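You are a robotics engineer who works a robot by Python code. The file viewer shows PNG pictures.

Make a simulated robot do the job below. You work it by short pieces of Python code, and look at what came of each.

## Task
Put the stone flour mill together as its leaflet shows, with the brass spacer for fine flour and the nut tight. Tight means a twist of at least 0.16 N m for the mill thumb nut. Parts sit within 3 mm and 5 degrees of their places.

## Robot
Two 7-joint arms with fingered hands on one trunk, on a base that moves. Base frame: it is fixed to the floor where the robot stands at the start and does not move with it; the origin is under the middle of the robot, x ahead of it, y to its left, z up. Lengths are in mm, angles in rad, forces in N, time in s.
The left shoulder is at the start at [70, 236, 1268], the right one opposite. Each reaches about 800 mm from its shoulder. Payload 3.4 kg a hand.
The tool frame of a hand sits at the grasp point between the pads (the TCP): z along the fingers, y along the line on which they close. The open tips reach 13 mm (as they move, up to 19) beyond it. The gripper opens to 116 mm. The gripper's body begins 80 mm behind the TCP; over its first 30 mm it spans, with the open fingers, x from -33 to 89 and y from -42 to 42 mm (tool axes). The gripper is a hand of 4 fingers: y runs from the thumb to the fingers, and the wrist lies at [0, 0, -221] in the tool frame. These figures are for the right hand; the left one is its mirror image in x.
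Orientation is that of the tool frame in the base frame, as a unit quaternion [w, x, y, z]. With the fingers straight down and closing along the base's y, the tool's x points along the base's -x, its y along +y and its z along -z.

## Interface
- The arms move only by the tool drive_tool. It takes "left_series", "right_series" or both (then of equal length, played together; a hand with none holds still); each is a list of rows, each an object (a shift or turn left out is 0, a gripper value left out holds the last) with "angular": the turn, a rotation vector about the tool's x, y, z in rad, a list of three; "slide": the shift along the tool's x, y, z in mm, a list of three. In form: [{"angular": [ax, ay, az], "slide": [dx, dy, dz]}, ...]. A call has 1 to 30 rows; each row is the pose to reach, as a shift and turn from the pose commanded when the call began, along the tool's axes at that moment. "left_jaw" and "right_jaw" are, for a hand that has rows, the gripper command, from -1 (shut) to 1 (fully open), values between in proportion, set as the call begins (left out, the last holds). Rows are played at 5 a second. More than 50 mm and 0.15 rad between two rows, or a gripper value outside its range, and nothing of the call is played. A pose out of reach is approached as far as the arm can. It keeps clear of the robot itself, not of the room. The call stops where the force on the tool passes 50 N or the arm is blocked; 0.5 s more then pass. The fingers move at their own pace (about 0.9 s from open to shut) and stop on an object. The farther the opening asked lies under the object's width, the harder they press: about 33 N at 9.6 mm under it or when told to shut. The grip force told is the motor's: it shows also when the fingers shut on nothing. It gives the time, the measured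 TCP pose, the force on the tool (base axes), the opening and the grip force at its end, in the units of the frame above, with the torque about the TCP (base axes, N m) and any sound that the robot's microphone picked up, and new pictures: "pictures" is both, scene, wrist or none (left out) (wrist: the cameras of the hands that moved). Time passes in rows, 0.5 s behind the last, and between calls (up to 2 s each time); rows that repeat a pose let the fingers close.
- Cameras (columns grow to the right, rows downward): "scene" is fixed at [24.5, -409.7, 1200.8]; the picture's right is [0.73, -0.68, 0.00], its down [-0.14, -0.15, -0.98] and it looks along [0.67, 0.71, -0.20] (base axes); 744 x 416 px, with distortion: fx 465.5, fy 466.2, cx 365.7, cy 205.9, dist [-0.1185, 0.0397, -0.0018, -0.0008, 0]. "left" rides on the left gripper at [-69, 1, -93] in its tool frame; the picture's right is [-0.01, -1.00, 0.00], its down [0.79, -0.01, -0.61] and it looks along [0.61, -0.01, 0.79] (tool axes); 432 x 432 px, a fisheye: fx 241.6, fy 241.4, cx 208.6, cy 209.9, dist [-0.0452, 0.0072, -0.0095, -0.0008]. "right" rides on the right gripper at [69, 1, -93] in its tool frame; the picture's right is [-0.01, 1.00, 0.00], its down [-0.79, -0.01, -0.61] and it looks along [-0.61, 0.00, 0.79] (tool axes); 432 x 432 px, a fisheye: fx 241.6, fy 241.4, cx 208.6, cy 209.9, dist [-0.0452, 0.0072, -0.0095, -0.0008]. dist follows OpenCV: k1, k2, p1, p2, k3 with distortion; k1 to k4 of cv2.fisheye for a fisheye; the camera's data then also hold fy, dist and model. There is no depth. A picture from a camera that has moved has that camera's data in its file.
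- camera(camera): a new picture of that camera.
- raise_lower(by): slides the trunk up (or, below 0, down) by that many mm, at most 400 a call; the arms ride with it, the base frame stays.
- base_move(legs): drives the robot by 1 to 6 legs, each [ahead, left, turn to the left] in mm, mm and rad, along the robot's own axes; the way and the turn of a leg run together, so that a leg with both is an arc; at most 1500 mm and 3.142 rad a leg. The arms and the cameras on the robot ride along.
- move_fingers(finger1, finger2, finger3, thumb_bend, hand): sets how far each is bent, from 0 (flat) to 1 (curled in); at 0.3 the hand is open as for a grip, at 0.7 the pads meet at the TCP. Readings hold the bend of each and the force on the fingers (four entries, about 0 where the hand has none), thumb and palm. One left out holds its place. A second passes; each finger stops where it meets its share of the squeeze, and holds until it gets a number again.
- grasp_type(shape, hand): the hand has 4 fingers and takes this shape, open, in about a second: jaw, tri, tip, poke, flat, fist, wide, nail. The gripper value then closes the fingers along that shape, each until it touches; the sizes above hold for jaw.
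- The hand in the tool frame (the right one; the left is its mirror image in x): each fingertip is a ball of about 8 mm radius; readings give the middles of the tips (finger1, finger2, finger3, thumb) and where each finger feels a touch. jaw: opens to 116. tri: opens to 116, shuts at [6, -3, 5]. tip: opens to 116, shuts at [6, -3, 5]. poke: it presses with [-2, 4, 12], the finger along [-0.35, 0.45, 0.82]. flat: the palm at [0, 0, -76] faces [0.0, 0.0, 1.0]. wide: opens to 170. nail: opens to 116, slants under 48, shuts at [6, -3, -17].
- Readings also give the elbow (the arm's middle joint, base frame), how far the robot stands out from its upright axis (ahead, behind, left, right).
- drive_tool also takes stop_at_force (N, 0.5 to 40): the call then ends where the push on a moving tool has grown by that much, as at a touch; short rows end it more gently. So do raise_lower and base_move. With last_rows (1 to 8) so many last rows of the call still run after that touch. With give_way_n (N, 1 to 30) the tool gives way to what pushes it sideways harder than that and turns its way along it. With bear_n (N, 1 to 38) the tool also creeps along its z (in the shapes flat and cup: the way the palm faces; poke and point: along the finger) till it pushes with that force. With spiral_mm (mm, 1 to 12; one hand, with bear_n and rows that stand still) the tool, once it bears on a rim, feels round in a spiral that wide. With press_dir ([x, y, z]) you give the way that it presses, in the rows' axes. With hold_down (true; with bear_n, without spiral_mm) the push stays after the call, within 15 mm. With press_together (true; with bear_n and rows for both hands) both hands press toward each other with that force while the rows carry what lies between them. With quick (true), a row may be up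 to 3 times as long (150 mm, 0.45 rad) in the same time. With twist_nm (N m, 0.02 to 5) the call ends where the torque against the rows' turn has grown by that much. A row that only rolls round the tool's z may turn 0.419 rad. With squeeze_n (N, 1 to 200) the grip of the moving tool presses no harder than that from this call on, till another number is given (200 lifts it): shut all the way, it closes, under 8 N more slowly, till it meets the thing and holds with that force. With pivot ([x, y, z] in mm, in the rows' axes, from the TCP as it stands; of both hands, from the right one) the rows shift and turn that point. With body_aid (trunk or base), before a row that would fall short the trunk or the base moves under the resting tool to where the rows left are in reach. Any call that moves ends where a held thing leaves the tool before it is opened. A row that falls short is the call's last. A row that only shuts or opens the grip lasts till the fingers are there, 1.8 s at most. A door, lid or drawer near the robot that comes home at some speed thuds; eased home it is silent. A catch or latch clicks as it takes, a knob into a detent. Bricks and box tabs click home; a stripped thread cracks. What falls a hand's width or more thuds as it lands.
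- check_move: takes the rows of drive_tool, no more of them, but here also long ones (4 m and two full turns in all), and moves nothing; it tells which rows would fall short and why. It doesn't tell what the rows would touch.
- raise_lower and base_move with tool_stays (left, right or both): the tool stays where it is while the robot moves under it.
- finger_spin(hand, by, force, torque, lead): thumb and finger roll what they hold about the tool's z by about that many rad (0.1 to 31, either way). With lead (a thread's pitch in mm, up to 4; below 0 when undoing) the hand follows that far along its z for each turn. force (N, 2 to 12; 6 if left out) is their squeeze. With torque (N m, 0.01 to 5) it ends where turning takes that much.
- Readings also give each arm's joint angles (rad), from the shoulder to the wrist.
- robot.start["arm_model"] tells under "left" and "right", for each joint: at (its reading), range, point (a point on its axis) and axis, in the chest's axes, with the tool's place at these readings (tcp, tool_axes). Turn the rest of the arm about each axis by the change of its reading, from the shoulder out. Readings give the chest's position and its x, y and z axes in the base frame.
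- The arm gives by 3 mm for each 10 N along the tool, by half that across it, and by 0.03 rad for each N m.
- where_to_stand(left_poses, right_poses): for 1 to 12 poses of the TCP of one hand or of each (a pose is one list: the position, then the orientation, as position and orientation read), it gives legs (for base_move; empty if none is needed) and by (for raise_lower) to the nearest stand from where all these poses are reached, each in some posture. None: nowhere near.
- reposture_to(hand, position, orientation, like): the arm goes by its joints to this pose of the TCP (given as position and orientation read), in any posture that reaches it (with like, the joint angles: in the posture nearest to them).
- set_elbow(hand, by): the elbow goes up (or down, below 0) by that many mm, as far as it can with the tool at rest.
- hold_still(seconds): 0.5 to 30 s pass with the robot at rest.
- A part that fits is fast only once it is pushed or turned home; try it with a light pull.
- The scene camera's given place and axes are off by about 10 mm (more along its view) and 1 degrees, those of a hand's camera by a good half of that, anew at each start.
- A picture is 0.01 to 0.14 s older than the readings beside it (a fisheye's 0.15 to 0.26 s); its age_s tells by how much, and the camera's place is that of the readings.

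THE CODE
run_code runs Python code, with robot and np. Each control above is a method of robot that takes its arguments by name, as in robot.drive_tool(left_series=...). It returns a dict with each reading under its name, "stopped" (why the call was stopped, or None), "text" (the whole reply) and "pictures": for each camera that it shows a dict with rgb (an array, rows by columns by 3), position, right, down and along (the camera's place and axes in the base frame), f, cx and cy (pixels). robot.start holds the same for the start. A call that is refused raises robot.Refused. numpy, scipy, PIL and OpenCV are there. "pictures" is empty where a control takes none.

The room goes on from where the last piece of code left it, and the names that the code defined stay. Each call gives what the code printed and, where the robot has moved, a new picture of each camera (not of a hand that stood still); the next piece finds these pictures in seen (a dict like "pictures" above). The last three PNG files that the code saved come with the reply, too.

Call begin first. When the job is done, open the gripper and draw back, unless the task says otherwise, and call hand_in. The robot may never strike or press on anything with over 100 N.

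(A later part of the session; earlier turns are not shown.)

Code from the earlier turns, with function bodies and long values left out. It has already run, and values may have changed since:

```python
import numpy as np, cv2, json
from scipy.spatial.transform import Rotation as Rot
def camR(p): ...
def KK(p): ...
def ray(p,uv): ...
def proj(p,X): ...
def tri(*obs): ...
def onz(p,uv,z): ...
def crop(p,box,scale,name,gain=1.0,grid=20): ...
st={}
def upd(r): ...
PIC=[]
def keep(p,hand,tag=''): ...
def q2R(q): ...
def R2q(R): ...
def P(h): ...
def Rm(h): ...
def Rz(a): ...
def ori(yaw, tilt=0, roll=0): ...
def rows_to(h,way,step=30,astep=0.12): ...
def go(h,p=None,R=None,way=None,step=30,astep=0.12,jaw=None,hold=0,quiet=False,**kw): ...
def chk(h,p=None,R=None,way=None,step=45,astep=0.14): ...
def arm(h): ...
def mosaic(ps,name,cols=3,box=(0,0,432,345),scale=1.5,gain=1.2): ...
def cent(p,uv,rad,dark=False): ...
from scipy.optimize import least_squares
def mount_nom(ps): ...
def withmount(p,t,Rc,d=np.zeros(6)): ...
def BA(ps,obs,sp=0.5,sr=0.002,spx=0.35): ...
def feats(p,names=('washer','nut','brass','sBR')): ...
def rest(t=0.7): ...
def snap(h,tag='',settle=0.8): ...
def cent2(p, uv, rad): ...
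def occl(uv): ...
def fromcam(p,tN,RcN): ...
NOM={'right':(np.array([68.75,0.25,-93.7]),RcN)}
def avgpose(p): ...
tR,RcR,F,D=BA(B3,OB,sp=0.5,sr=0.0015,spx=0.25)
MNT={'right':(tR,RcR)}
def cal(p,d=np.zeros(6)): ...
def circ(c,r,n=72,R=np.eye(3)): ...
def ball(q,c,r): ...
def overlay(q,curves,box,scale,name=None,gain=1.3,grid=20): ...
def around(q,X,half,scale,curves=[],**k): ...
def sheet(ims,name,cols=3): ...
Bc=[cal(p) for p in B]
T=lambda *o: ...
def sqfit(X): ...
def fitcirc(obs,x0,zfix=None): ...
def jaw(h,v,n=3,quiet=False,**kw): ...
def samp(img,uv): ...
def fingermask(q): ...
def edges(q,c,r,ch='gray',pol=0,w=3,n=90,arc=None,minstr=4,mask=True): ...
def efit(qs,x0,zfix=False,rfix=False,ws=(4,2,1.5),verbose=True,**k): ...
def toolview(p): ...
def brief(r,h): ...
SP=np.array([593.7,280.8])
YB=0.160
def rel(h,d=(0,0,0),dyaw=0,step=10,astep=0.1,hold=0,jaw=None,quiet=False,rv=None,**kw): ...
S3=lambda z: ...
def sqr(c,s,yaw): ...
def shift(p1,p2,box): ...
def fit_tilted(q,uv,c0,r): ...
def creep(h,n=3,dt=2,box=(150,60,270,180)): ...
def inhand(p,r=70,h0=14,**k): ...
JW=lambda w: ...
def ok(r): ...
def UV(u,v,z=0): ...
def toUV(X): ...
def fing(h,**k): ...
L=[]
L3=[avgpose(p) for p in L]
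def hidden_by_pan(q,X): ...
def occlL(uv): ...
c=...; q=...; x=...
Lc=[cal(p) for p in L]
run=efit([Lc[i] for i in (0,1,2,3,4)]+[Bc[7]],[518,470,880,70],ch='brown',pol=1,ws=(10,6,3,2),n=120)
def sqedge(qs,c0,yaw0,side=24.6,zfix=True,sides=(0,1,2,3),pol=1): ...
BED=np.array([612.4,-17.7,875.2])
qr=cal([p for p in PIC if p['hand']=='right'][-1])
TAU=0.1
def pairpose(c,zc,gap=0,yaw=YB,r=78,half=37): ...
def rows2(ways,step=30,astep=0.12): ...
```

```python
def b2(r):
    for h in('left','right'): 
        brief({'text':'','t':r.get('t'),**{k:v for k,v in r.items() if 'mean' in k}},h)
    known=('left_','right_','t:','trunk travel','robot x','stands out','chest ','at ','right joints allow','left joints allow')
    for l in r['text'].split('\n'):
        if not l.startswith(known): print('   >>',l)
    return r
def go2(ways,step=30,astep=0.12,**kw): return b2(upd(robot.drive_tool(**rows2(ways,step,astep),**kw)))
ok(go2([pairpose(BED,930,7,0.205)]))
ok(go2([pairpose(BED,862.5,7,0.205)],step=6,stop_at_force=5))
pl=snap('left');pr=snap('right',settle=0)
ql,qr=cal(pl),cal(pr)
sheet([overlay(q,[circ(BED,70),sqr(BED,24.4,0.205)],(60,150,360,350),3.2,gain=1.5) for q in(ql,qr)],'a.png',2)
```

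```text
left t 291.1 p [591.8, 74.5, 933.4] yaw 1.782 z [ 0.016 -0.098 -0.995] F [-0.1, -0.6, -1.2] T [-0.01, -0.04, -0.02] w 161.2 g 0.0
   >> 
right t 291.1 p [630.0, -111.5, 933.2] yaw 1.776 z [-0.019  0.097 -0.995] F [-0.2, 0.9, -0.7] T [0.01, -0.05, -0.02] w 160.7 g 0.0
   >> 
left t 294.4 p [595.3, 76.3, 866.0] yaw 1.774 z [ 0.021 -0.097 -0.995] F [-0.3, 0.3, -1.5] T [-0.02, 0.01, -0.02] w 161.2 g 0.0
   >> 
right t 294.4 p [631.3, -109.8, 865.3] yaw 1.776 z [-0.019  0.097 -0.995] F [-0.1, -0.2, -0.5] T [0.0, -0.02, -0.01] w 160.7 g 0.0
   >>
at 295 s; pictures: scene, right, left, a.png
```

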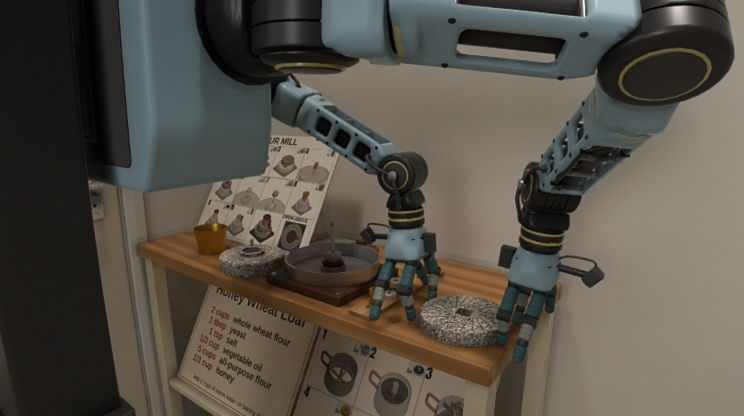

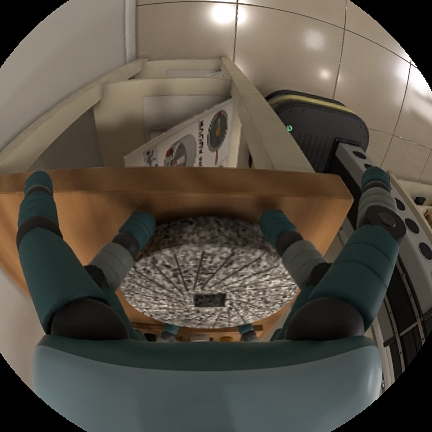

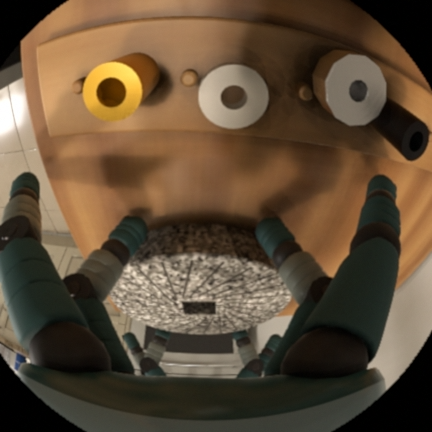

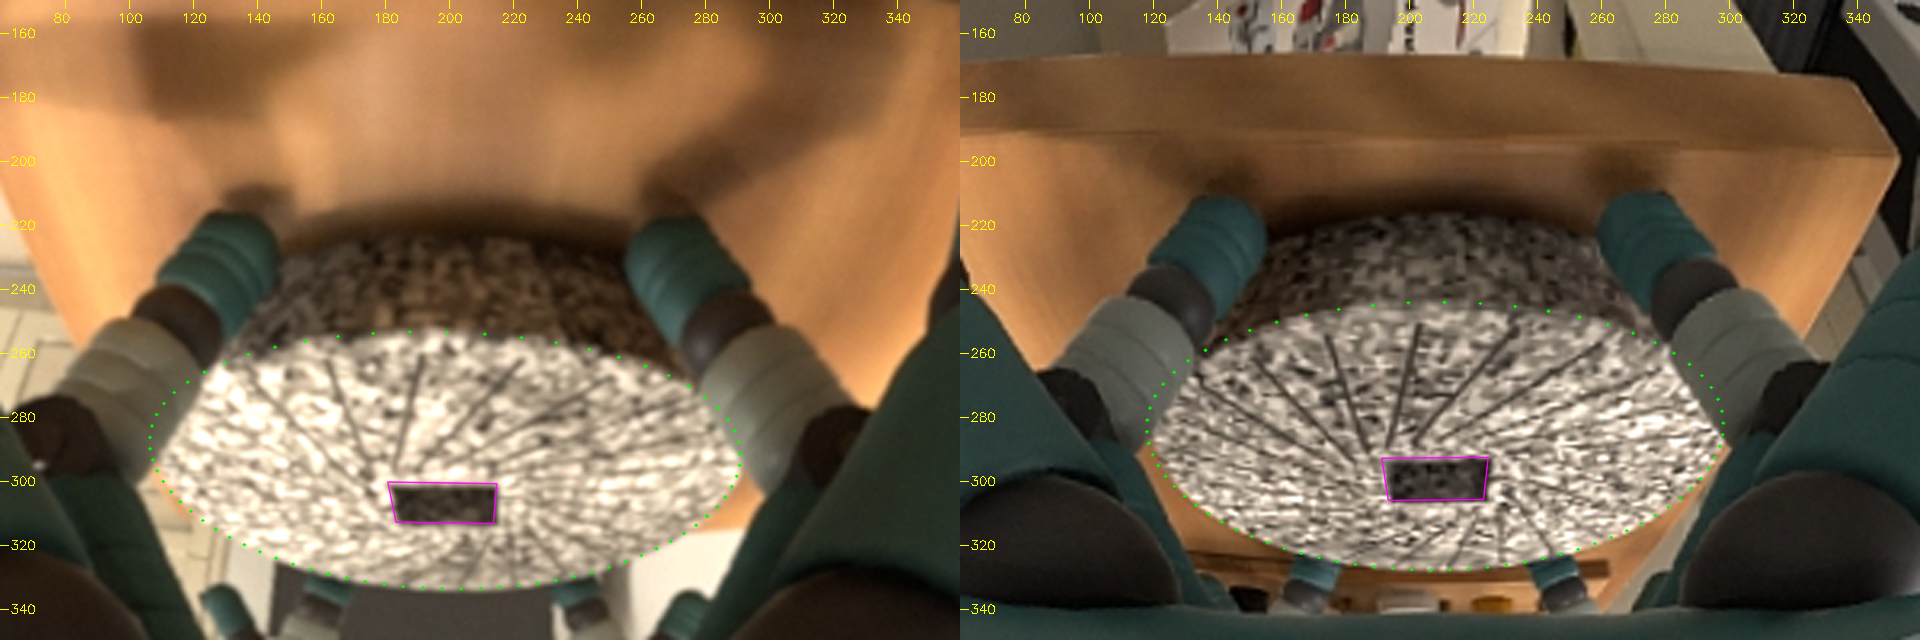

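```python
def both(d=(0,0,0),rv=(0,0,0),center=None,step=10,astep=0.03,hold=0,force=32,dl=(0,0,0),dr=(0,0,0),quiet=False,**kw):
    d=np.array(d,float);rv=np.array(rv,float)
    n=max(1,int(np.ceil(max(np.linalg.norm(d)/step,np.linalg.norm(rv)/astep,np.linalg.norm(dl)/step,np.linalg.norm(dr)/step))))
    a={}
    for h,e in(('left',dl),('right',dr)):
        R=Rm(h);rows=[{'slide':(R.T@(d+np.array(e))*i/n).tolist(),'angular':(R.T@rv*i/n).tolist()} for i in range(1,n+1)]
        a[h+'_series']=rows+[rows[-1]]*hold
    if force:
        a.update(press_together=True,bear_n=force)
        c_=(P('left')+P('right'))/2 if center is None else np.array(center)
        a['pivot']=(Rm('right').T@(c_-P('right'))).tolist()
    r=upd(robot.drive_tool(**a,**kw))
    if not quiet or r['stopped']: b2(r)
    return r
tg=pairpose(BED,862,0.5,0.205)
ok(both(dl=tg['left'][0]-ql['tcp'],dr=tg['right'][0]-qr['tcp'],force=0,step=2))
r=both(hold=8)
print(st['left_finger forces'],st['right_finger forces'],st['left_fingertips'],st['right_fingertips'],st.get('left_touch'),st.get('right_touch'))
```

```text
left t 296.6 p [592.7, 68.9, 865.3] yaw 1.774 z [ 0.021 -0.097 -0.995] F [-0.3, -0.8, 1.3] T [0.01, 0.02, -0.01] w 161.2 g 0.1
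   >> 
right t 296.6 p [630.4, -106.2, 865.3] yaw 1.776 z [-0.019  0.097 -0.995] F [0.1, -1.1, -1.6] T [0.0, 0.01, -0.02] w 160.7 g 0.0
   >> 
left t 298.8 p [596.9, 62.7, 864.8] yaw 1.766 z [ 0.017 -0.084 -0.996] F [-5.52, 24.05, 1.75] T [0.01, 0.03, -0.32] w 161.2 g 15.5
   >> 
right t 298.8 p [627.7, -99.8, 865.8] yaw 1.770 z [-0.023  0.086 -0.996] F [3.8, -22.97, 1.77] T [-0.04, -0.13, 0.12] w 160.7 g 16.1
   >> 
[0.0, 19.8, 11.8, 0.0, 0.0, 0.0] [0.0, 17.0, 14.9, 0.0, 0.0, 0.0] [[-19.5, 88.1, -7.6], [19.2, 39.5, 5.2], [19.3, -39.1, 4.7], [-19.3, -87.8, -7.7]] [[18.7, 88.0, -8.0], [-18.8, 40.0, 5.0], [-19.2, -39.9, 6.2], [19.3, -88.2, -8.0]] [None, [22.6, 37.7, 5.3], [22.4, -36.0, 5.1], None] [None, [-22.9, 36.9, 5.7], [-23.3, -37.3, 5.4], None]
at 299 s; pictures: scene, right, left
```

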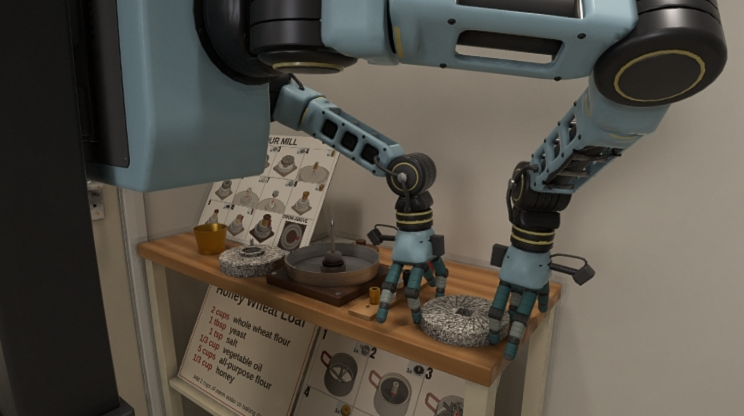

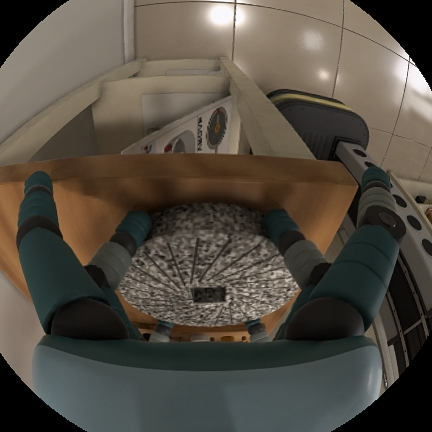

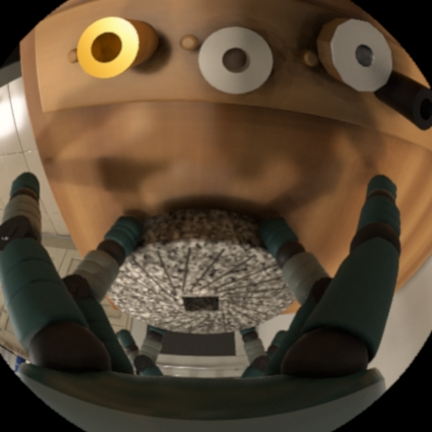

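```python
ok(both(dl=-1.2*Rz(0.205)[:,0],hold=4))
ok(both((0,0,14),step=3,hold=2))
box=(170,250,250,325)
pl0=snap('left');pr0=snap('right',settle=0)
for i in range(3):
    r=rest(3.0);pl=snap('left',settle=0);pr=snap('right',settle=0)
    print(st['t'],shift(pl0,pl,box),shift(pr0,pr,box),st['left_mean force'],st['right_mean force'],st['left_torque'],st['right_torque'])
print(st['left_finger forces'],st['right_finger forces'],st['left_fingertips'],st['right_fingertips'])
```

```text
left t 300.0 p [596.8, 62.7, 864.7] yaw 1.766 z [ 0.017 -0.084 -0.996] F [-7.44, 31.96, 2.46] T [0.04, 0.06, -0.33] w 161.2 g 16.6
   >> 
right t 300.0 p [627.6, -99.8, 865.8] yaw 1.770 z [-0.023  0.086 -0.996] F [4.52, -30.76, 3.38] T [-0.02, -0.15, 0.09] w 160.7 g 16.6
   >> 
left t 301.6 p [597.2, 62.1, 876.0] yaw 1.769 z [ 0.015 -0.077 -0.997] F [-6.38, 31.02, -4.59] T [0.19, 0.14, -0.22] w 161.2 g 16.2
   >> 
right t 301.6 p [629.5, -99.1, 877.1] yaw 1.770 z [-0.023  0.079 -0.997] F [6.46, -30.77, -4.27] T [-0.23, -0.15, 0.13] w 160.7 g 17.0
   >> 
305.4 [-0.07  0.49] [0.   0.51] [-7.01, 31.75, -4.62] [7.12, -31.82, -4.58] [0.22, 0.07, -0.19] [-0.23, -0.1, 0.13]
308.4 [-0.06  0.44] [-0.    0.49] [-7.0, 32.0, -4.61] [6.96, -31.82, -4.59] [0.22, 0.09, -0.2] [-0.22, -0.12, 0.12]
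311.4 [-0.06  0.5 ] [-0.02  0.46] [-7.09, 31.69, -4.77] [6.96, -31.72, -4.65] [0.11, 0.15, -0.22] [-0.21, -0.15, 0.13]
[0.0, 19.1, 13.1, 0.0, 0.0, 0.1] [0.0, 18.4, 14.9, 0.1, 0.1, 0.0] [[-19.5, 88.1, -7.6], [18.9, 39.1, 5.0], [19.9, -40.5, 4.9], [-19.3, -87.8, -7.7]] [[18.7, 88.0, -8.0], [-18.9, 37.9, 4.4], [-18.7, -41.1, 5.8], [19.3, -88.2, -8.0]]
at 311 s; pictures: scene, right, left
```

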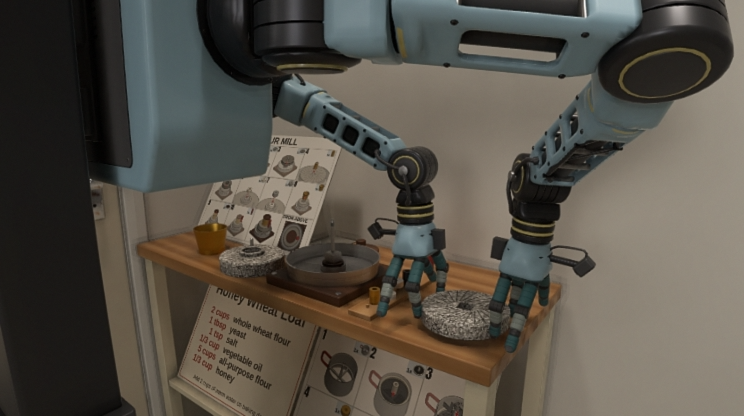

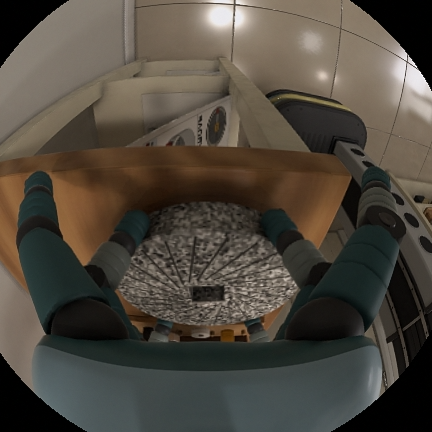

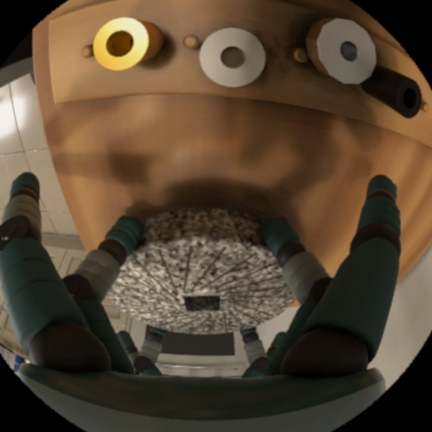

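```python
def held():
    fz=st['left_ft_force'][2]+st['right_ft_force'][2]
    print('   Fz',round(fz,1),st['left_finger forces'][1:3],st['right_finger forces'][1:3],[t[1] for t in st['left_fingertips'][1:3]],[t[1] for t in st['right_fingertips'][1:3]])
    assert fz<-6
ok(both((0,0,138),step=10));held()
mid=(P('left')+P('right'))/2
ok(both(np.r_[SP-mid[:2],0],rv=(0,0,-0.04),step=13));held()
pl=snap('left');pr=snap('right',settle=0);ql,qr=cal(pl),cal(pr)
mid=(ql['tcp']+qr['tcp'])/2;print(mid)
top=mid+[0,0,9.5]
sheet([overlay(q,[circ(top,70),sqr(top,24.4,YB),circ(S3(978.6),4)],(100,200,310,345),4.5,gain=1.5) for q in(ql,qr)],'a.png',2)
```

```text
left t 314.8 p [595.5, 62.4, 1014.4] yaw 1.775 z [ 0.016 -0.078 -0.997] F [-7.1, 31.7, -5.0] T [0.16, 0.05, -0.04] w 161.3 g 18.1
   >> 
right t 314.8 p [629.0, -96.8, 1013.9] yaw 1.768 z [-0.025  0.083 -0.996] F [5.4, -32.8, -4.6] T [-0.19, -0.01, 0.11] w 160.7 g 16.9
   >> 
   Fz -9.6 [18.5, 17.6] [18.7, 16.0] [39.8, -38.6] [41.2, -39.8]
left t 316.9 p [589.4, 147.3, 1015.5] yaw 1.766 z [ 0.019 -0.096 -0.995] F [0.8, -0.6, -0.2] T [0.05, -0.03, 0.01] w 161.3 g 0.1
   >> 
right t 316.9 p [621.7, -16.7, 1017.3] yaw 1.760 z [-0.025  0.096 -0.995] F [0.4, -0.9, 0.1] T [0.01, 0.0, -0.04] w 160.7 g 0.0
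   >> 
   >> heard: thud
   >> stopped in row 9 (left hand): the held thing left the tool; the commanded pose is now the measured one
Traceback (most recent call last):
  File "code47", line 8, in <module>
    ok(both(np.r_[SP-mid[:2],0],rv=(0,0,-0.04),step=13));held()
    ~~^^^^^^^^^^^^^^^^^^^^^^^^^^^^^^^^^^^^^^^^^^^^^^^^^^
  File "code36", line 3, in ok
    if r['stopped']: raise RuntimeError(r['stopped'])
                     ^^^^^^^^^^^^^^^^^^^^^^^^^^^^^^^^
RuntimeError: stopped in row 9 (left hand): the held thing left the tool; the commanded pose is now the measured one
at 317 s; pictures: scene, right, left
```

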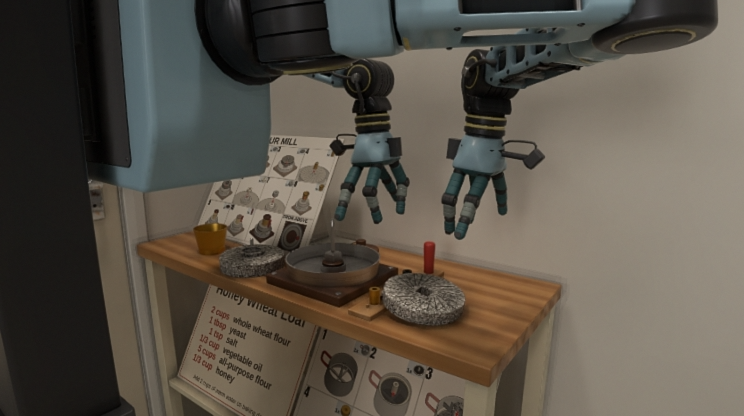

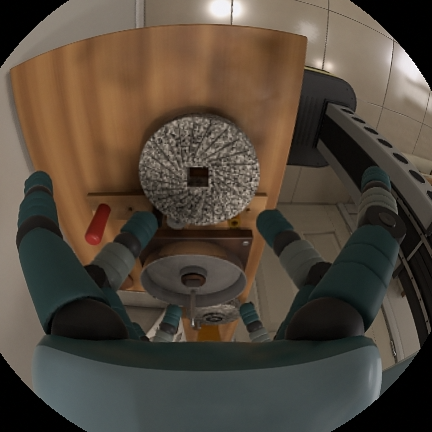

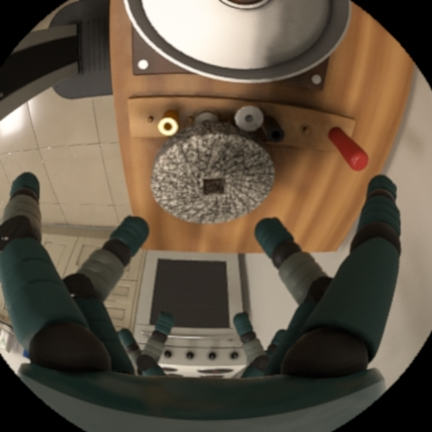

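```python
pl=snap('left');pr=snap('right',settle=0);ql,qr=cal(pl),cal(pr);sc=snap('scene',settle=0)
cv=[circ(F['brass'],8),circ(F['washer'],12),circ(F['nut'],13)]
overlay(ql,cv,(110,70,390,240),6,'a.png',gain=1.3)
overlay(qr,cv,(70,100,290,260),7,'b.png',gain=1.6)
crop(sc,(330,230,490,340),10,'c.png',1.6)
```

```text
at 319 s; pictures: scene, a.png, b.png, c.png
```

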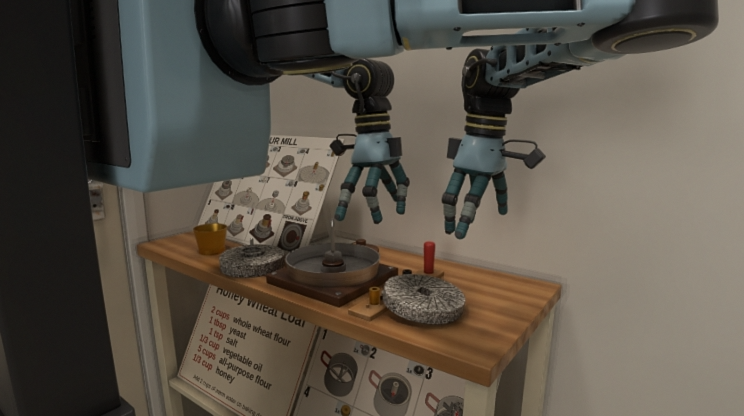

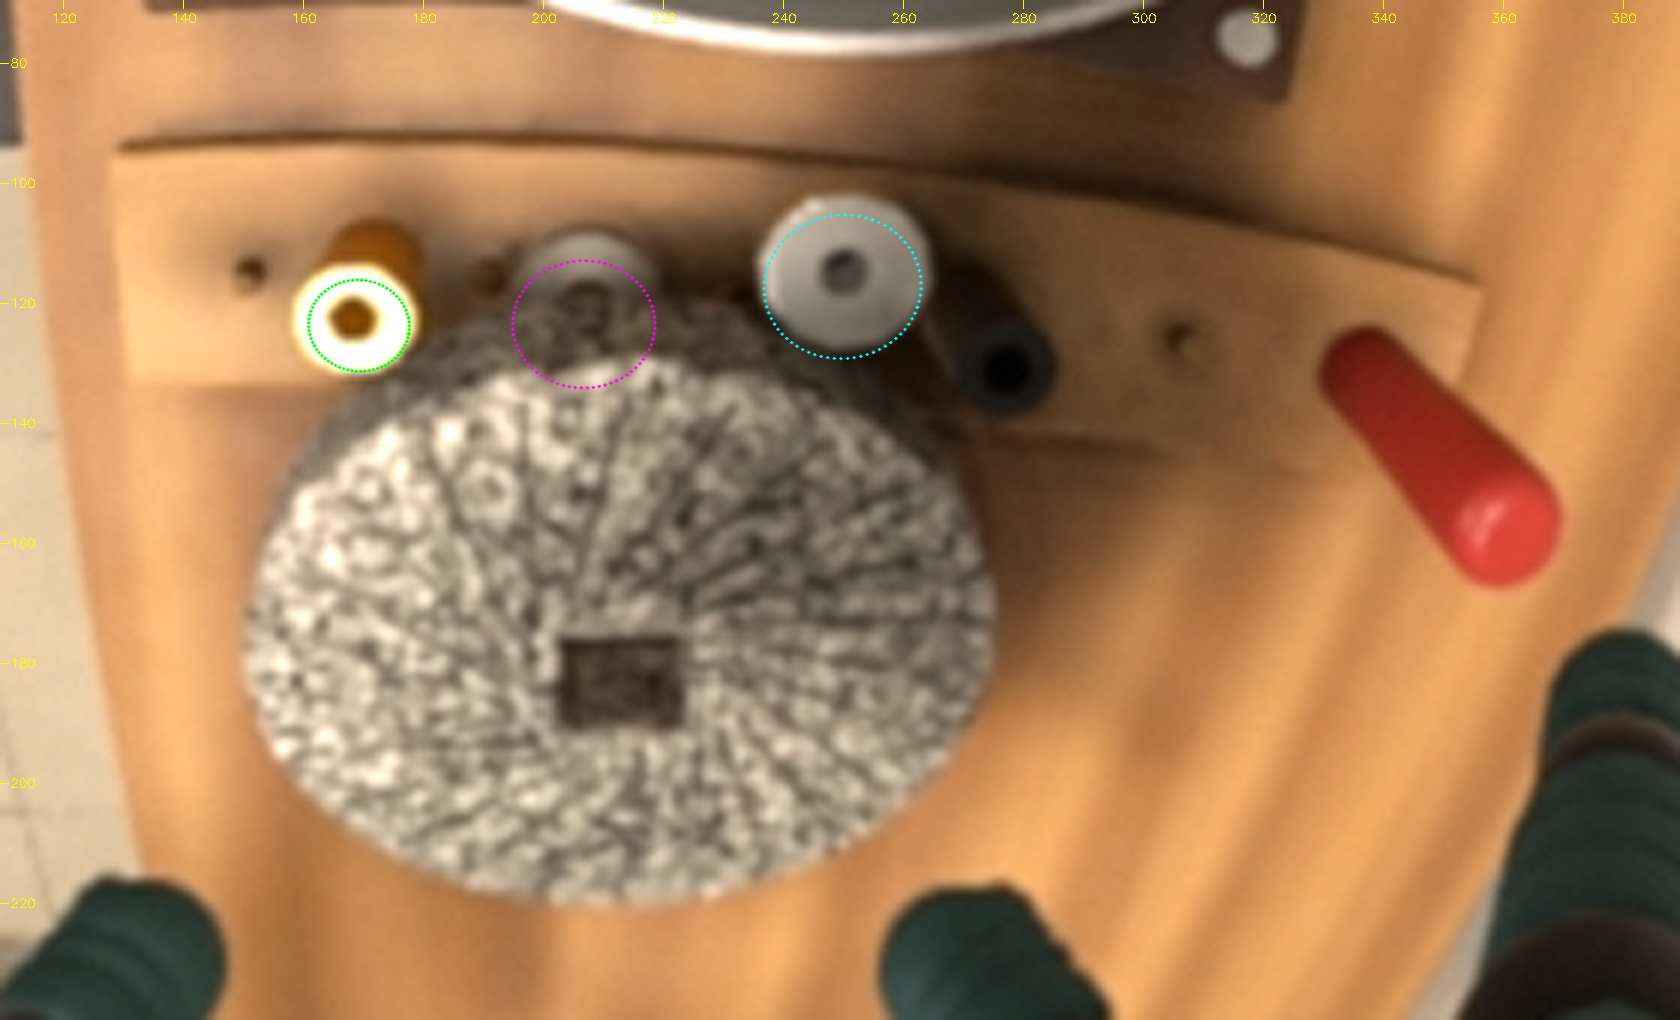

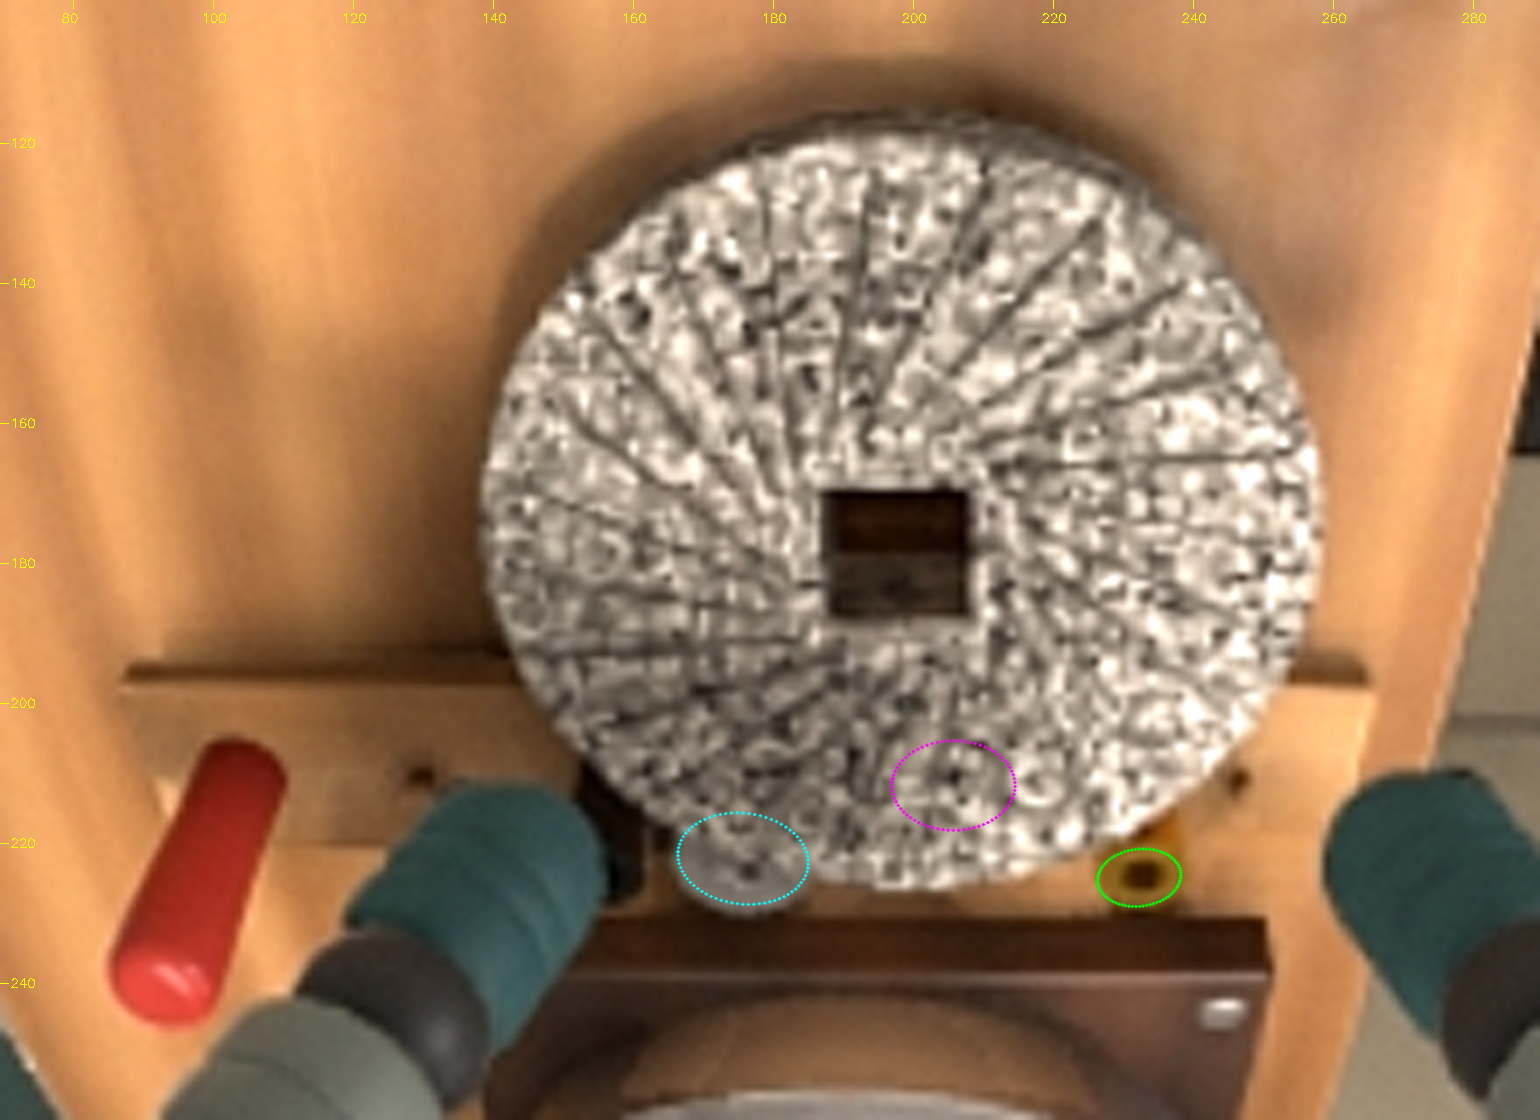

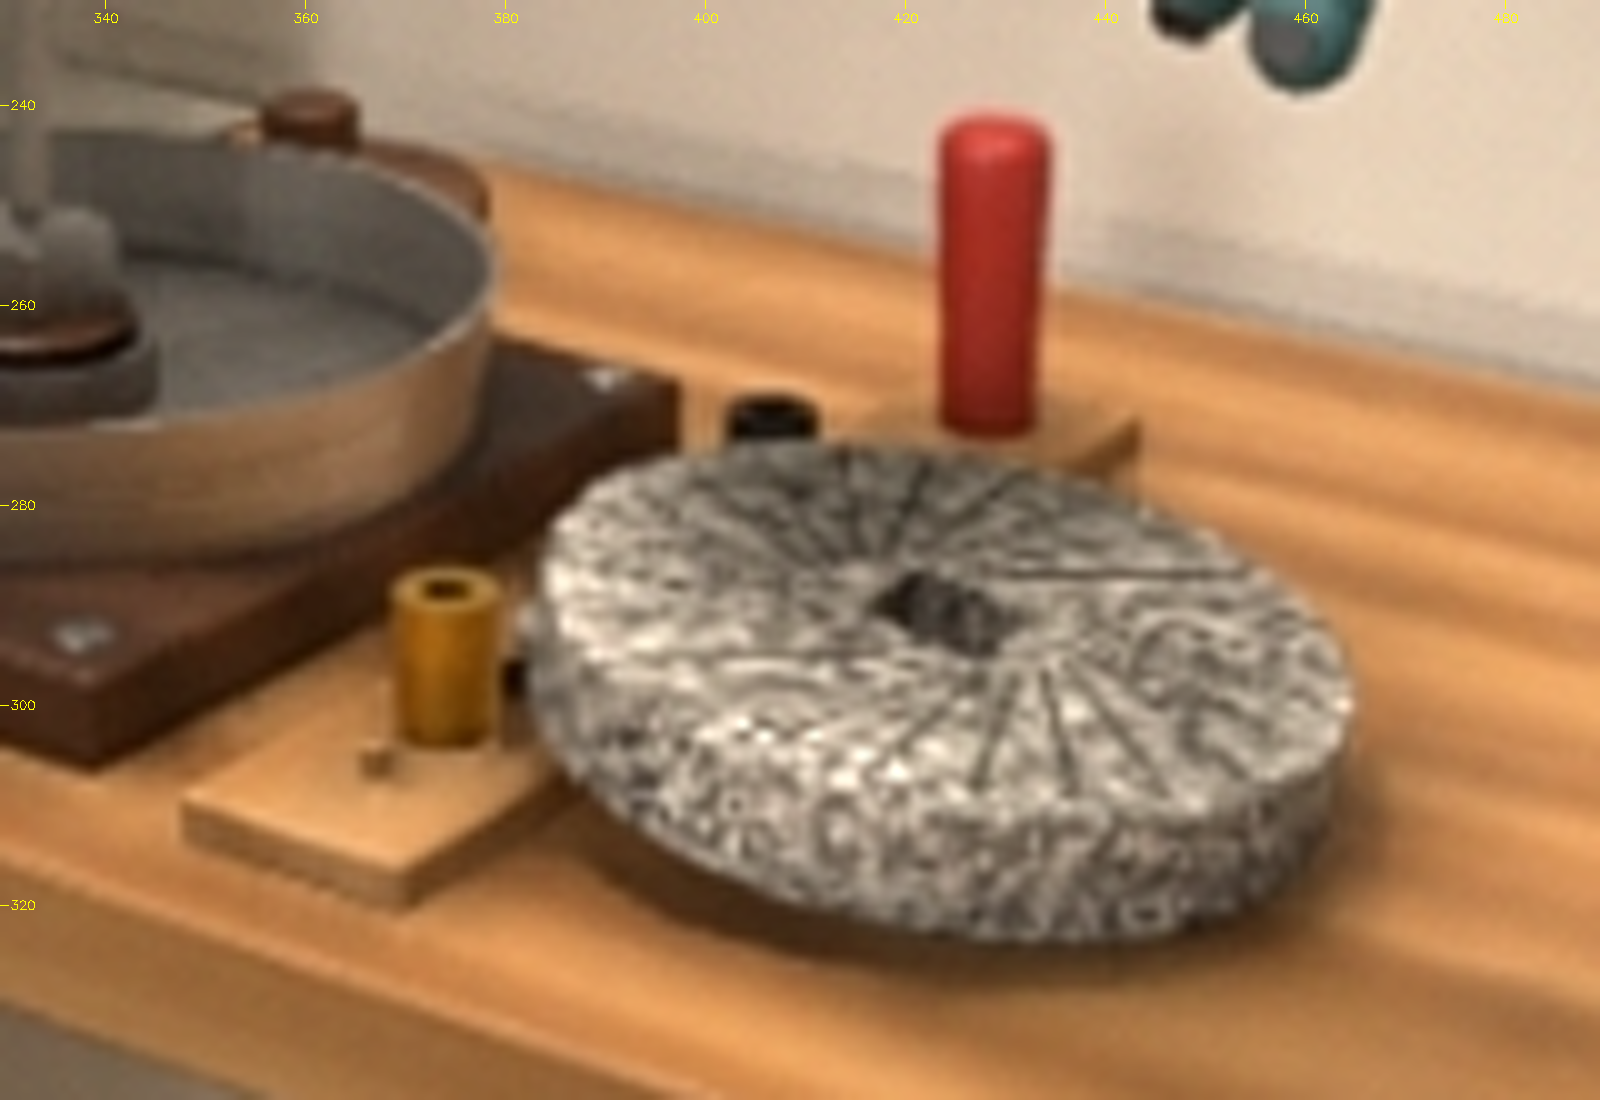

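```python
def fit_tilted2(obs,x0,r):
    rays=[(q['position'],ray(q,uv)) for q,uv in obs]
    def res(x):
        n=Rot.from_rotvec([x[3],x[4],0]).as_matrix()[:,2]
        return np.concatenate([np.linalg.norm(o+d*(((x[:3]-o)@n)/(d@n))[:,None]-x[:3],axis=1)-r for o,d in rays])
    so=least_squares(res,x0);return so.x,so.fun.std()
hc=tri((ql,(213,183.5)),(qr,(197.5,178.5)));print(hc)
uvl=[(150,180),(275.5,172),(213,220.5),(217,129.5),(170,143),(175,212),(255,209),(250,137)]
uvr=[(138.2,174),(258.5,174),(199,226.5),(199,119),(153,208),(243,209)]
x,e=fit_tilted2([(ql,uvl),(qr,uvr)],np.r_[hc[0],0.15,0],70);print(x.round(3),e,toUV(x[:3]))
ST=x[:3];RS=Rot.from_rotvec([x[3],x[4],0]).as_matrix()
ok(go('left',UV(-40,60,1090),ori(YB+1.57)))
upd(robot.grasp_type(shape='wide',hand='right'))
Rg=RS@ori(YB+np.pi/2)
ok(go('right',ST+RS[:,2]*50,Rg,step=20))
p=snap('right');q=cal(p);print(q['tcp'],(q['R'].T@(ST-q['tcp'])).round(1))
overlay(q,[circ(ST,70,R=RS)],(0,20,432,330),3,'a.png')
```

```text
(array([616.5,  66.6, 884.4]), [0.2, 0.2])
[616.496  67.127 884.347   0.133   0.032] 0.4016374524798468 [ -11.5 -214.6  884.3]
left t 320.8 p [545.7, 334.0, 1088.6] yaw 1.732 z [ 0.004 -0.008 -1.   ] F [0.6, -0.4, -0.1] T [0.02, -0.02, -0.01] w 161.3 g 0.0
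right t 324.0 p [617.9, 59.3, 934.1] yaw 1.734 z [-0.03   0.131 -0.991] F [-0.4, -1.0, 0.2] T [-0.02, 0.02, 0.03] w 169.9 g 0.0
[618.99888273  59.87690115 934.23945481] [-0.8  0.9 50.5]
at 325 s; pictures: scene, right, left, a.png
```

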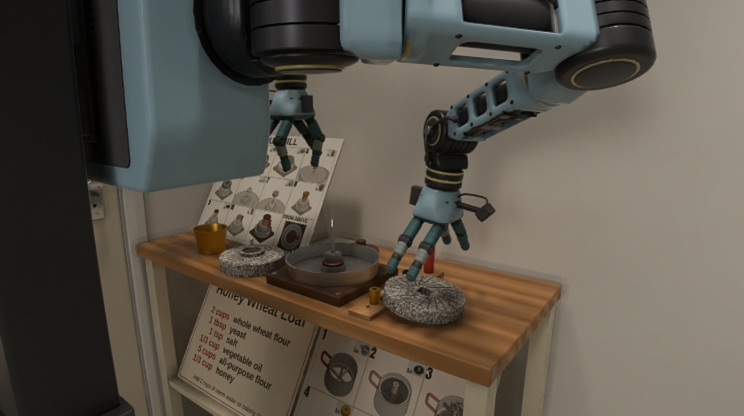

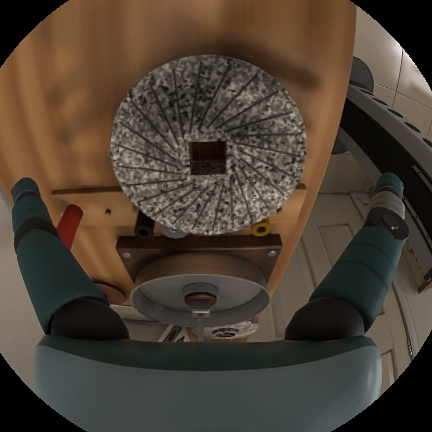

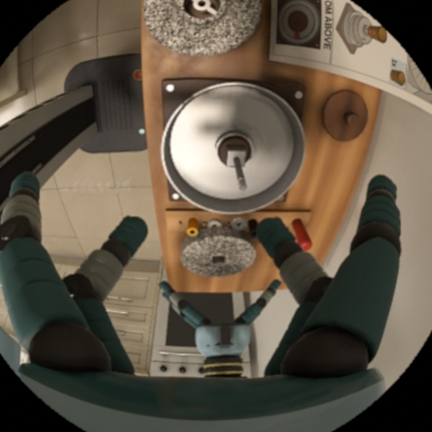

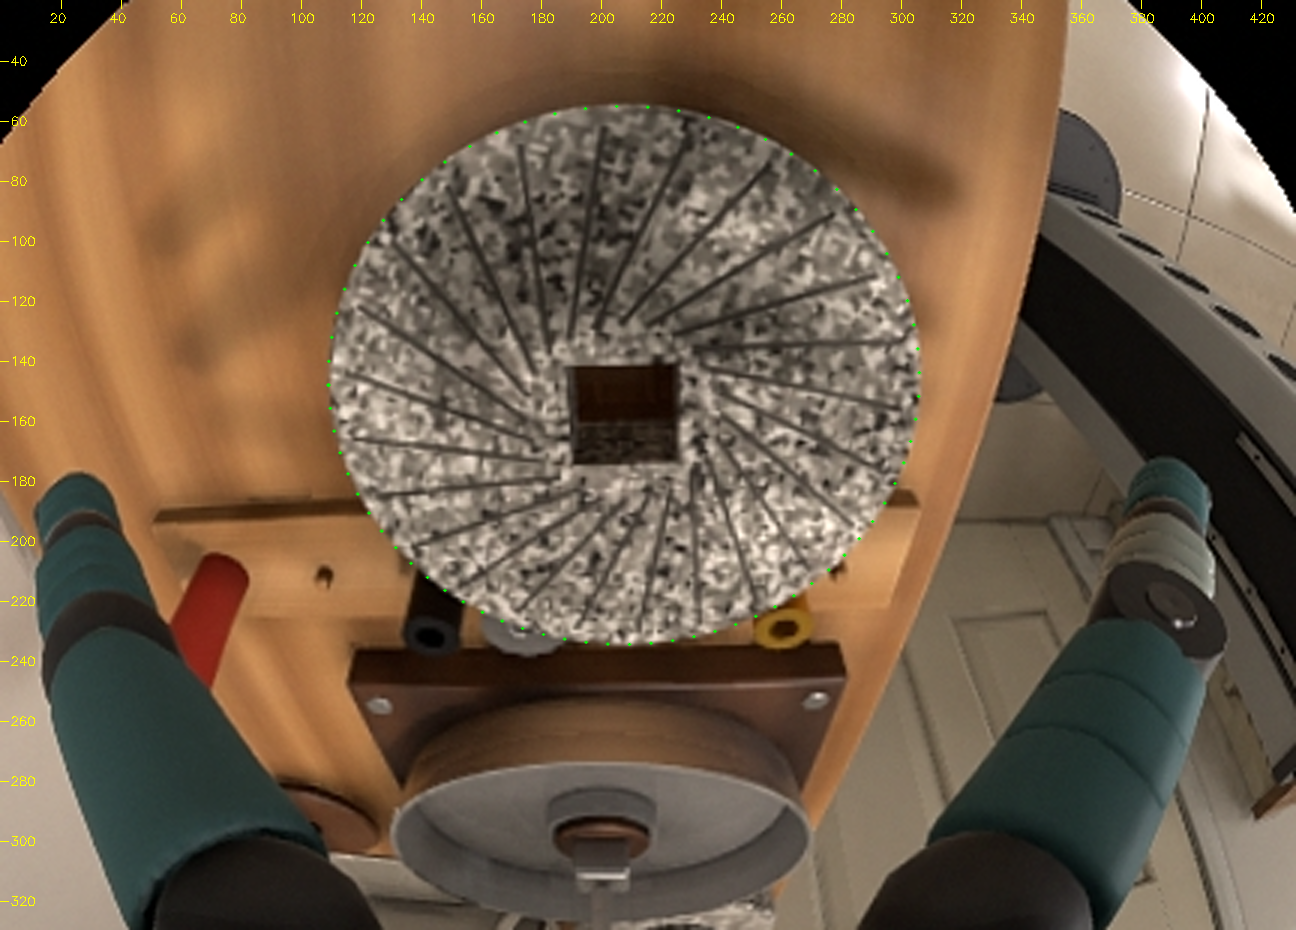

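```python
tg=ST-RS[:,2]*12.3
ok(rel('right',tg-q['tcp'],step=6,jaw=0.92,stop_at_force=6))
p=snap('right');print(cal(p)['tcp'],tg)
for i in range(2):
    jaw('right',JW(122),4)
    if st['right_finger_force']>31:break
print(st.get('right_touch'))
if st['right_finger_force']>31:
    p0=P('right');vd=Rz(YB)[:,1]
    rows=rows_to('right',[(p0+[0,0,5],None),(p0+[0,0,10],None)],step=6)
    rows=rows_to('right',[(p0+[0,0,5],None),(p0+[0,0,10],None),(p0+[0,0,10]-48*vd,None),(UV(-20,-290,866),ori(YB+np.pi/2))],step=12,astep=0.035)
    print(len(rows))
    r=upd(robot.drive_tool(right_series=rows));brief(r,'right')
    jaw('right',0.92,3)
    rel('right',(0,0,60))
p=snap('right');q=cal(p)
c=efit([q],list(UV(-20,-290,875.2))+[70],zfix=True,ch='brown',pol=1,n=180,ws=(10,6,4,2));print(q['tcp'],toUV(c[:3]))
sq1=sqedge([q],c[:3],YB)
```

```text
right t 327.8 p [615.8, 67.8, 873.6] yaw 1.734 z [-0.03   0.131 -0.991] F [0.1, 0.4, -0.8] T [0.01, 0.03, 0.0] w 160.9 g 0.0
[615.76308464  67.96831714 872.52898277] [616.10104976  68.75790741 872.16214713]
right t 330.2 p [616.2, 68.5, 874.5] yaw 1.728 z [-0.025  0.134 -0.991] F [0.36, -0.39, 3.52] T [0.02, -0.03, -0.07] w 139.8 g 33.0
   tips [[18.7, 74.7, -1.2], [-20.0, 74.2, -0.4], [-19.3, -74.2, -1.7], [18.9, -73.6, -0.7]] ff [33.2, 32.1, 29.6, 0.1, 34.5, 0.0] bend [0.2, 0.2, 0.22, 0.33]
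[[18.3, 67.7, -10.7], [-17.1, 68.1, -9.4], [-17.7, -66.0, -7.7], [18.6, -67.2, -8.3]]
11
right t 333.0 p [620.0, -7.2, 865.9] yaw 1.737 z [ 0.007 -0.004 -1.   ] F [0.3, 3.8, -1.4] T [0.01, -0.57, 0.23] w 139.9 g 32.9
right t 335.3 p [619.4, -7.2, 866.6] yaw 1.739 z [ 0.016 -0.003 -1.   ] F [0.1, -0.41, -2.36] T [-0.02, 0.01, 0.01] w 162.6 g 0.1
   tips [[19.5, 91.1, -11.2], [-19.0, 89.5, -10.3], [-19.3, -91.0, -9.5], [17.8, -91.3, -11.4]] ff [0.0, 0.1, 0.0, 0.1, 0.1, 0.0] bend [0.02, 0.03, 0.02, 0.13]
right t 337.0 p [622.2, -9.9, 924.2] yaw 1.732 z [-0.004 -0.007 -1.   ] F [-0.1, -0.5, 1.2] T [0.0, -0.02, 0.03] w 162.6 g 0.1
[621.13  -9.46 875.2   69.72] mad 0.23 [180]
[622.04387856  -9.46715777 923.59109874] [ -19.2 -290.9  875.2]
square [621.282  -9.038 875.2     0.186  24.582] mad 0.12 20
at 338 s; pictures: scene, right
```

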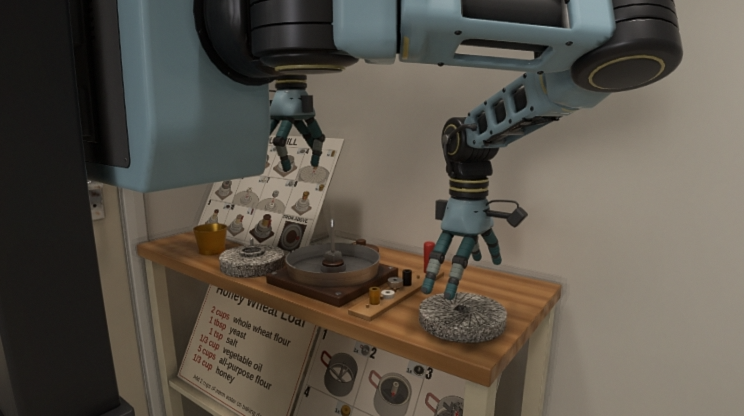

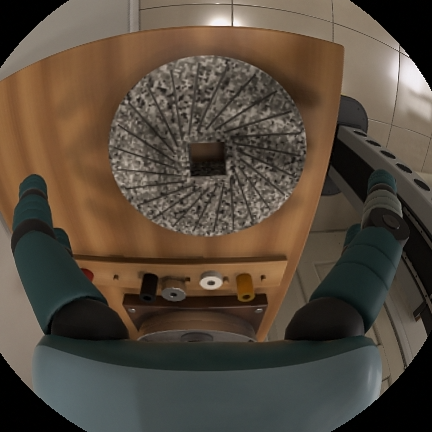

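```python
BED=np.array([621.2,-9.3,875.2]);YG=0.186
upd(robot.grasp_type(shape='jaw',hand='right'))
fing('right',finger1=0.05,thumb_bend=0.05,finger2=0.5,finger3=0.5)
tg=pairpose(BED,960,7,YG)
ok(go('right',*tg['right']))
ok(go('left',way=[(np.r_[UV(-25,-100)[:2],1060],None),tg['left']]))
ok(go2([pairpose(BED,880,6,YG)],step=10))
def pose2():
    rest(0.6);pl=snap('left',settle=0);pr=snap('right',settle=0);return cal(pl),cal(pr)
ql,qr=pose2()
RC={h:v[1] for h,v in pairpose(BED,862,0,YG).items()}   # commanded axes
def step2(dl,dr,n,rv=(0,0,0),hold=0,ease=False):
    a={};s=np.arange(1,n+1)/n
    if ease: s=0.5*s+0.5*(1-np.cos(np.pi*s))/2
    for h,e in(('left',dl),('right',dr)):
        R=RC[h];rows=[{'slide':(R.T@np.array(e,float)*k).tolist(),'angular':(R.T@np.array(rv,float)*k).tolist()} for k in s]
        a[h+'_series']=rows+[rows[-1]]*hold
    r=upd(robot.drive_tool(**a))
    if r['stopped']: b2(r);raise RuntimeError(r['stopped'])
    for h in RC: RC[h]=Rot.from_rotvec(rv).as_matrix()@RC[h]
    return r
def state2(t=0.5,show=True):
    if t: rest(t)
    fl=np.array(st['left_mean force' if t else 'left_ft_force']);fr=np.array(st['right_mean force' if t else 'right_ft_force'])
    Ri=Rz(-YB);a=Ri@fl;b=Ri@fr;sq=(a[1]-b[1])/2
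    if show: print('t',st['t'],'mid',toUV((P('left')+P('right'))/2),'d',(Ri@(P('left')-P('right'))).round(1),'sq %.1f'%sq,'net',(a+b).round(1),'Fz',a[2].round(1),b[2].round(1),'ff',st['left_finger forces'][1:3],st['right_finger forces'][1:3],'Tz',st['left_torque'][2],st['right_torque'][2])
    return sq,a+b
tg=pairpose(BED,862,1,YG)
step2(tg['left'][0]-ql['tcp'],tg['right'][0]-qr['tcp'],5)
ql,qr=pose2();print(ql['tcp']-tg['left'][0],qr['tcp']-tg['right'][0])
vd=Rz(YG)[:,1]
for i in range(8):
    sq,_=state2()
    if sq>31:break
    e=min(3,(33-sq)/2/2.2)
    step2(-e*vd,e*vd,2)
```

```text
None tips [[19.4, 88.3, -7.4], [-19.6, 38.1, 4.2], [-19.3, -37.7, 4.9], [18.2, -88.0, -8.4]] bend [0.05, 0.49, 0.49, 0.02] ff [0.1, 0.1, 0.1, 0.1, 0.0, 0.0]
right t 341.6 p [637.9, -102.2, 962.6] yaw 1.758 z [-0.021  0.1   -0.995] F [0.0, 0.2, -0.1] T [0.0, -0.03, -0.02] w 161.2 g 0.0
left t 344.4 p [600.6, 85.8, 963.4] yaw 1.753 z [ 0.013 -0.094 -0.996] F [0.6, 0.2, 0.4] T [-0.02, -0.02, -0.02] w 161.3 g 0.1
left t 346.9 p [605.5, 81.6, 883.0] yaw 1.755 z [ 0.018 -0.101 -0.995] F [0.2, -0.1, 0.9] T [0.01, -0.02, 0.01] w 161.3 g 0.0
   >> 
right t 346.9 p [639.1, -101.2, 883.2] yaw 1.758 z [-0.021  0.1   -0.995] F [0.5, 0.3, 0.3] T [0.01, 0.01, -0.03] w 161.2 g 0.0
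   >> 
[-0.7738781   2.46743067 -0.89506116] [-0.0498825  -0.25617017 -0.32568254]
t 350.0 mid [ -19.2 -289.5  864.4] d [ -3.9 181.5  -0.7] sq 0.0 net [ 0.  -0.1  0.1] Fz 0.3 -0.1 ff [0.0, 0.0] [0.0, 0.1] Tz -0.01 0.02
t 352.3 mid [ -19.8 -290.5  865. ] d [ -3.9 171.6  -3.1] sq 1.2 net [-0.6 -0.7 -0.3] Fz 0.0 -0.3 ff [0.2, 0.5] [1.3, 0.6] Tz 0.01 0.03
t 353.9 mid [ -20.  -289.2  865.6] d [ -2.  170.   -1.9] sq 5.8 net [-1.5 -1.1  2.6] Fz 1.3 1.3 ff [4.0, 1.8] [3.7, 4.5] Tz -0.11 -0.04
t 355.7 mid [ -18.6 -289.9  865. ] d [ -3.7 169.1  -3.5] sq 13.0 net [-1.6 -0.7  0.3] Fz -0.1 0.4 ff [8.4, 4.9] [8.5, 6.9] Tz -0.14 0.05
t 357.2 mid [ -19.2 -289.6  865.4] d [ -2.4 165.5   0.7] sq 20.0 net [-0.9  1.   3.7] Fz 3.5 0.2 ff [14.5, 8.7] [9.5, 12.5] Tz -0.22 -0.12
t 358.8 mid [ -18.4 -289.9  865. ] d [ -3.1 165.7  -2.5] sq 26.9 net [-0.5  0.4  0.9] Fz 0.9 0.1 ff [17.8, 11.1] [13.7, 17.0] Tz -0.28 -0.15
t 359.7 mid [ -18.3 -289.9  865.1] d [ -3.  165.5  -2.2] sq 30.3 net [-1.8  0.3  0.4] Fz 0.4 0.0 ff [19.4, 12.1] [15.0, 18.5] Tz -0.33 -0.15
t 360.7 mid [ -18.5 -289.6  865. ] d [ -2.3 164.5  -2. ] sq 34.3 net [-1.9  0.5  1. ] Fz 0.4 0.6 ff [21.4, 13.8] [15.0, 17.0] Tz -0.33 -0.09
at 361 s; pictures: scene, right, left
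```

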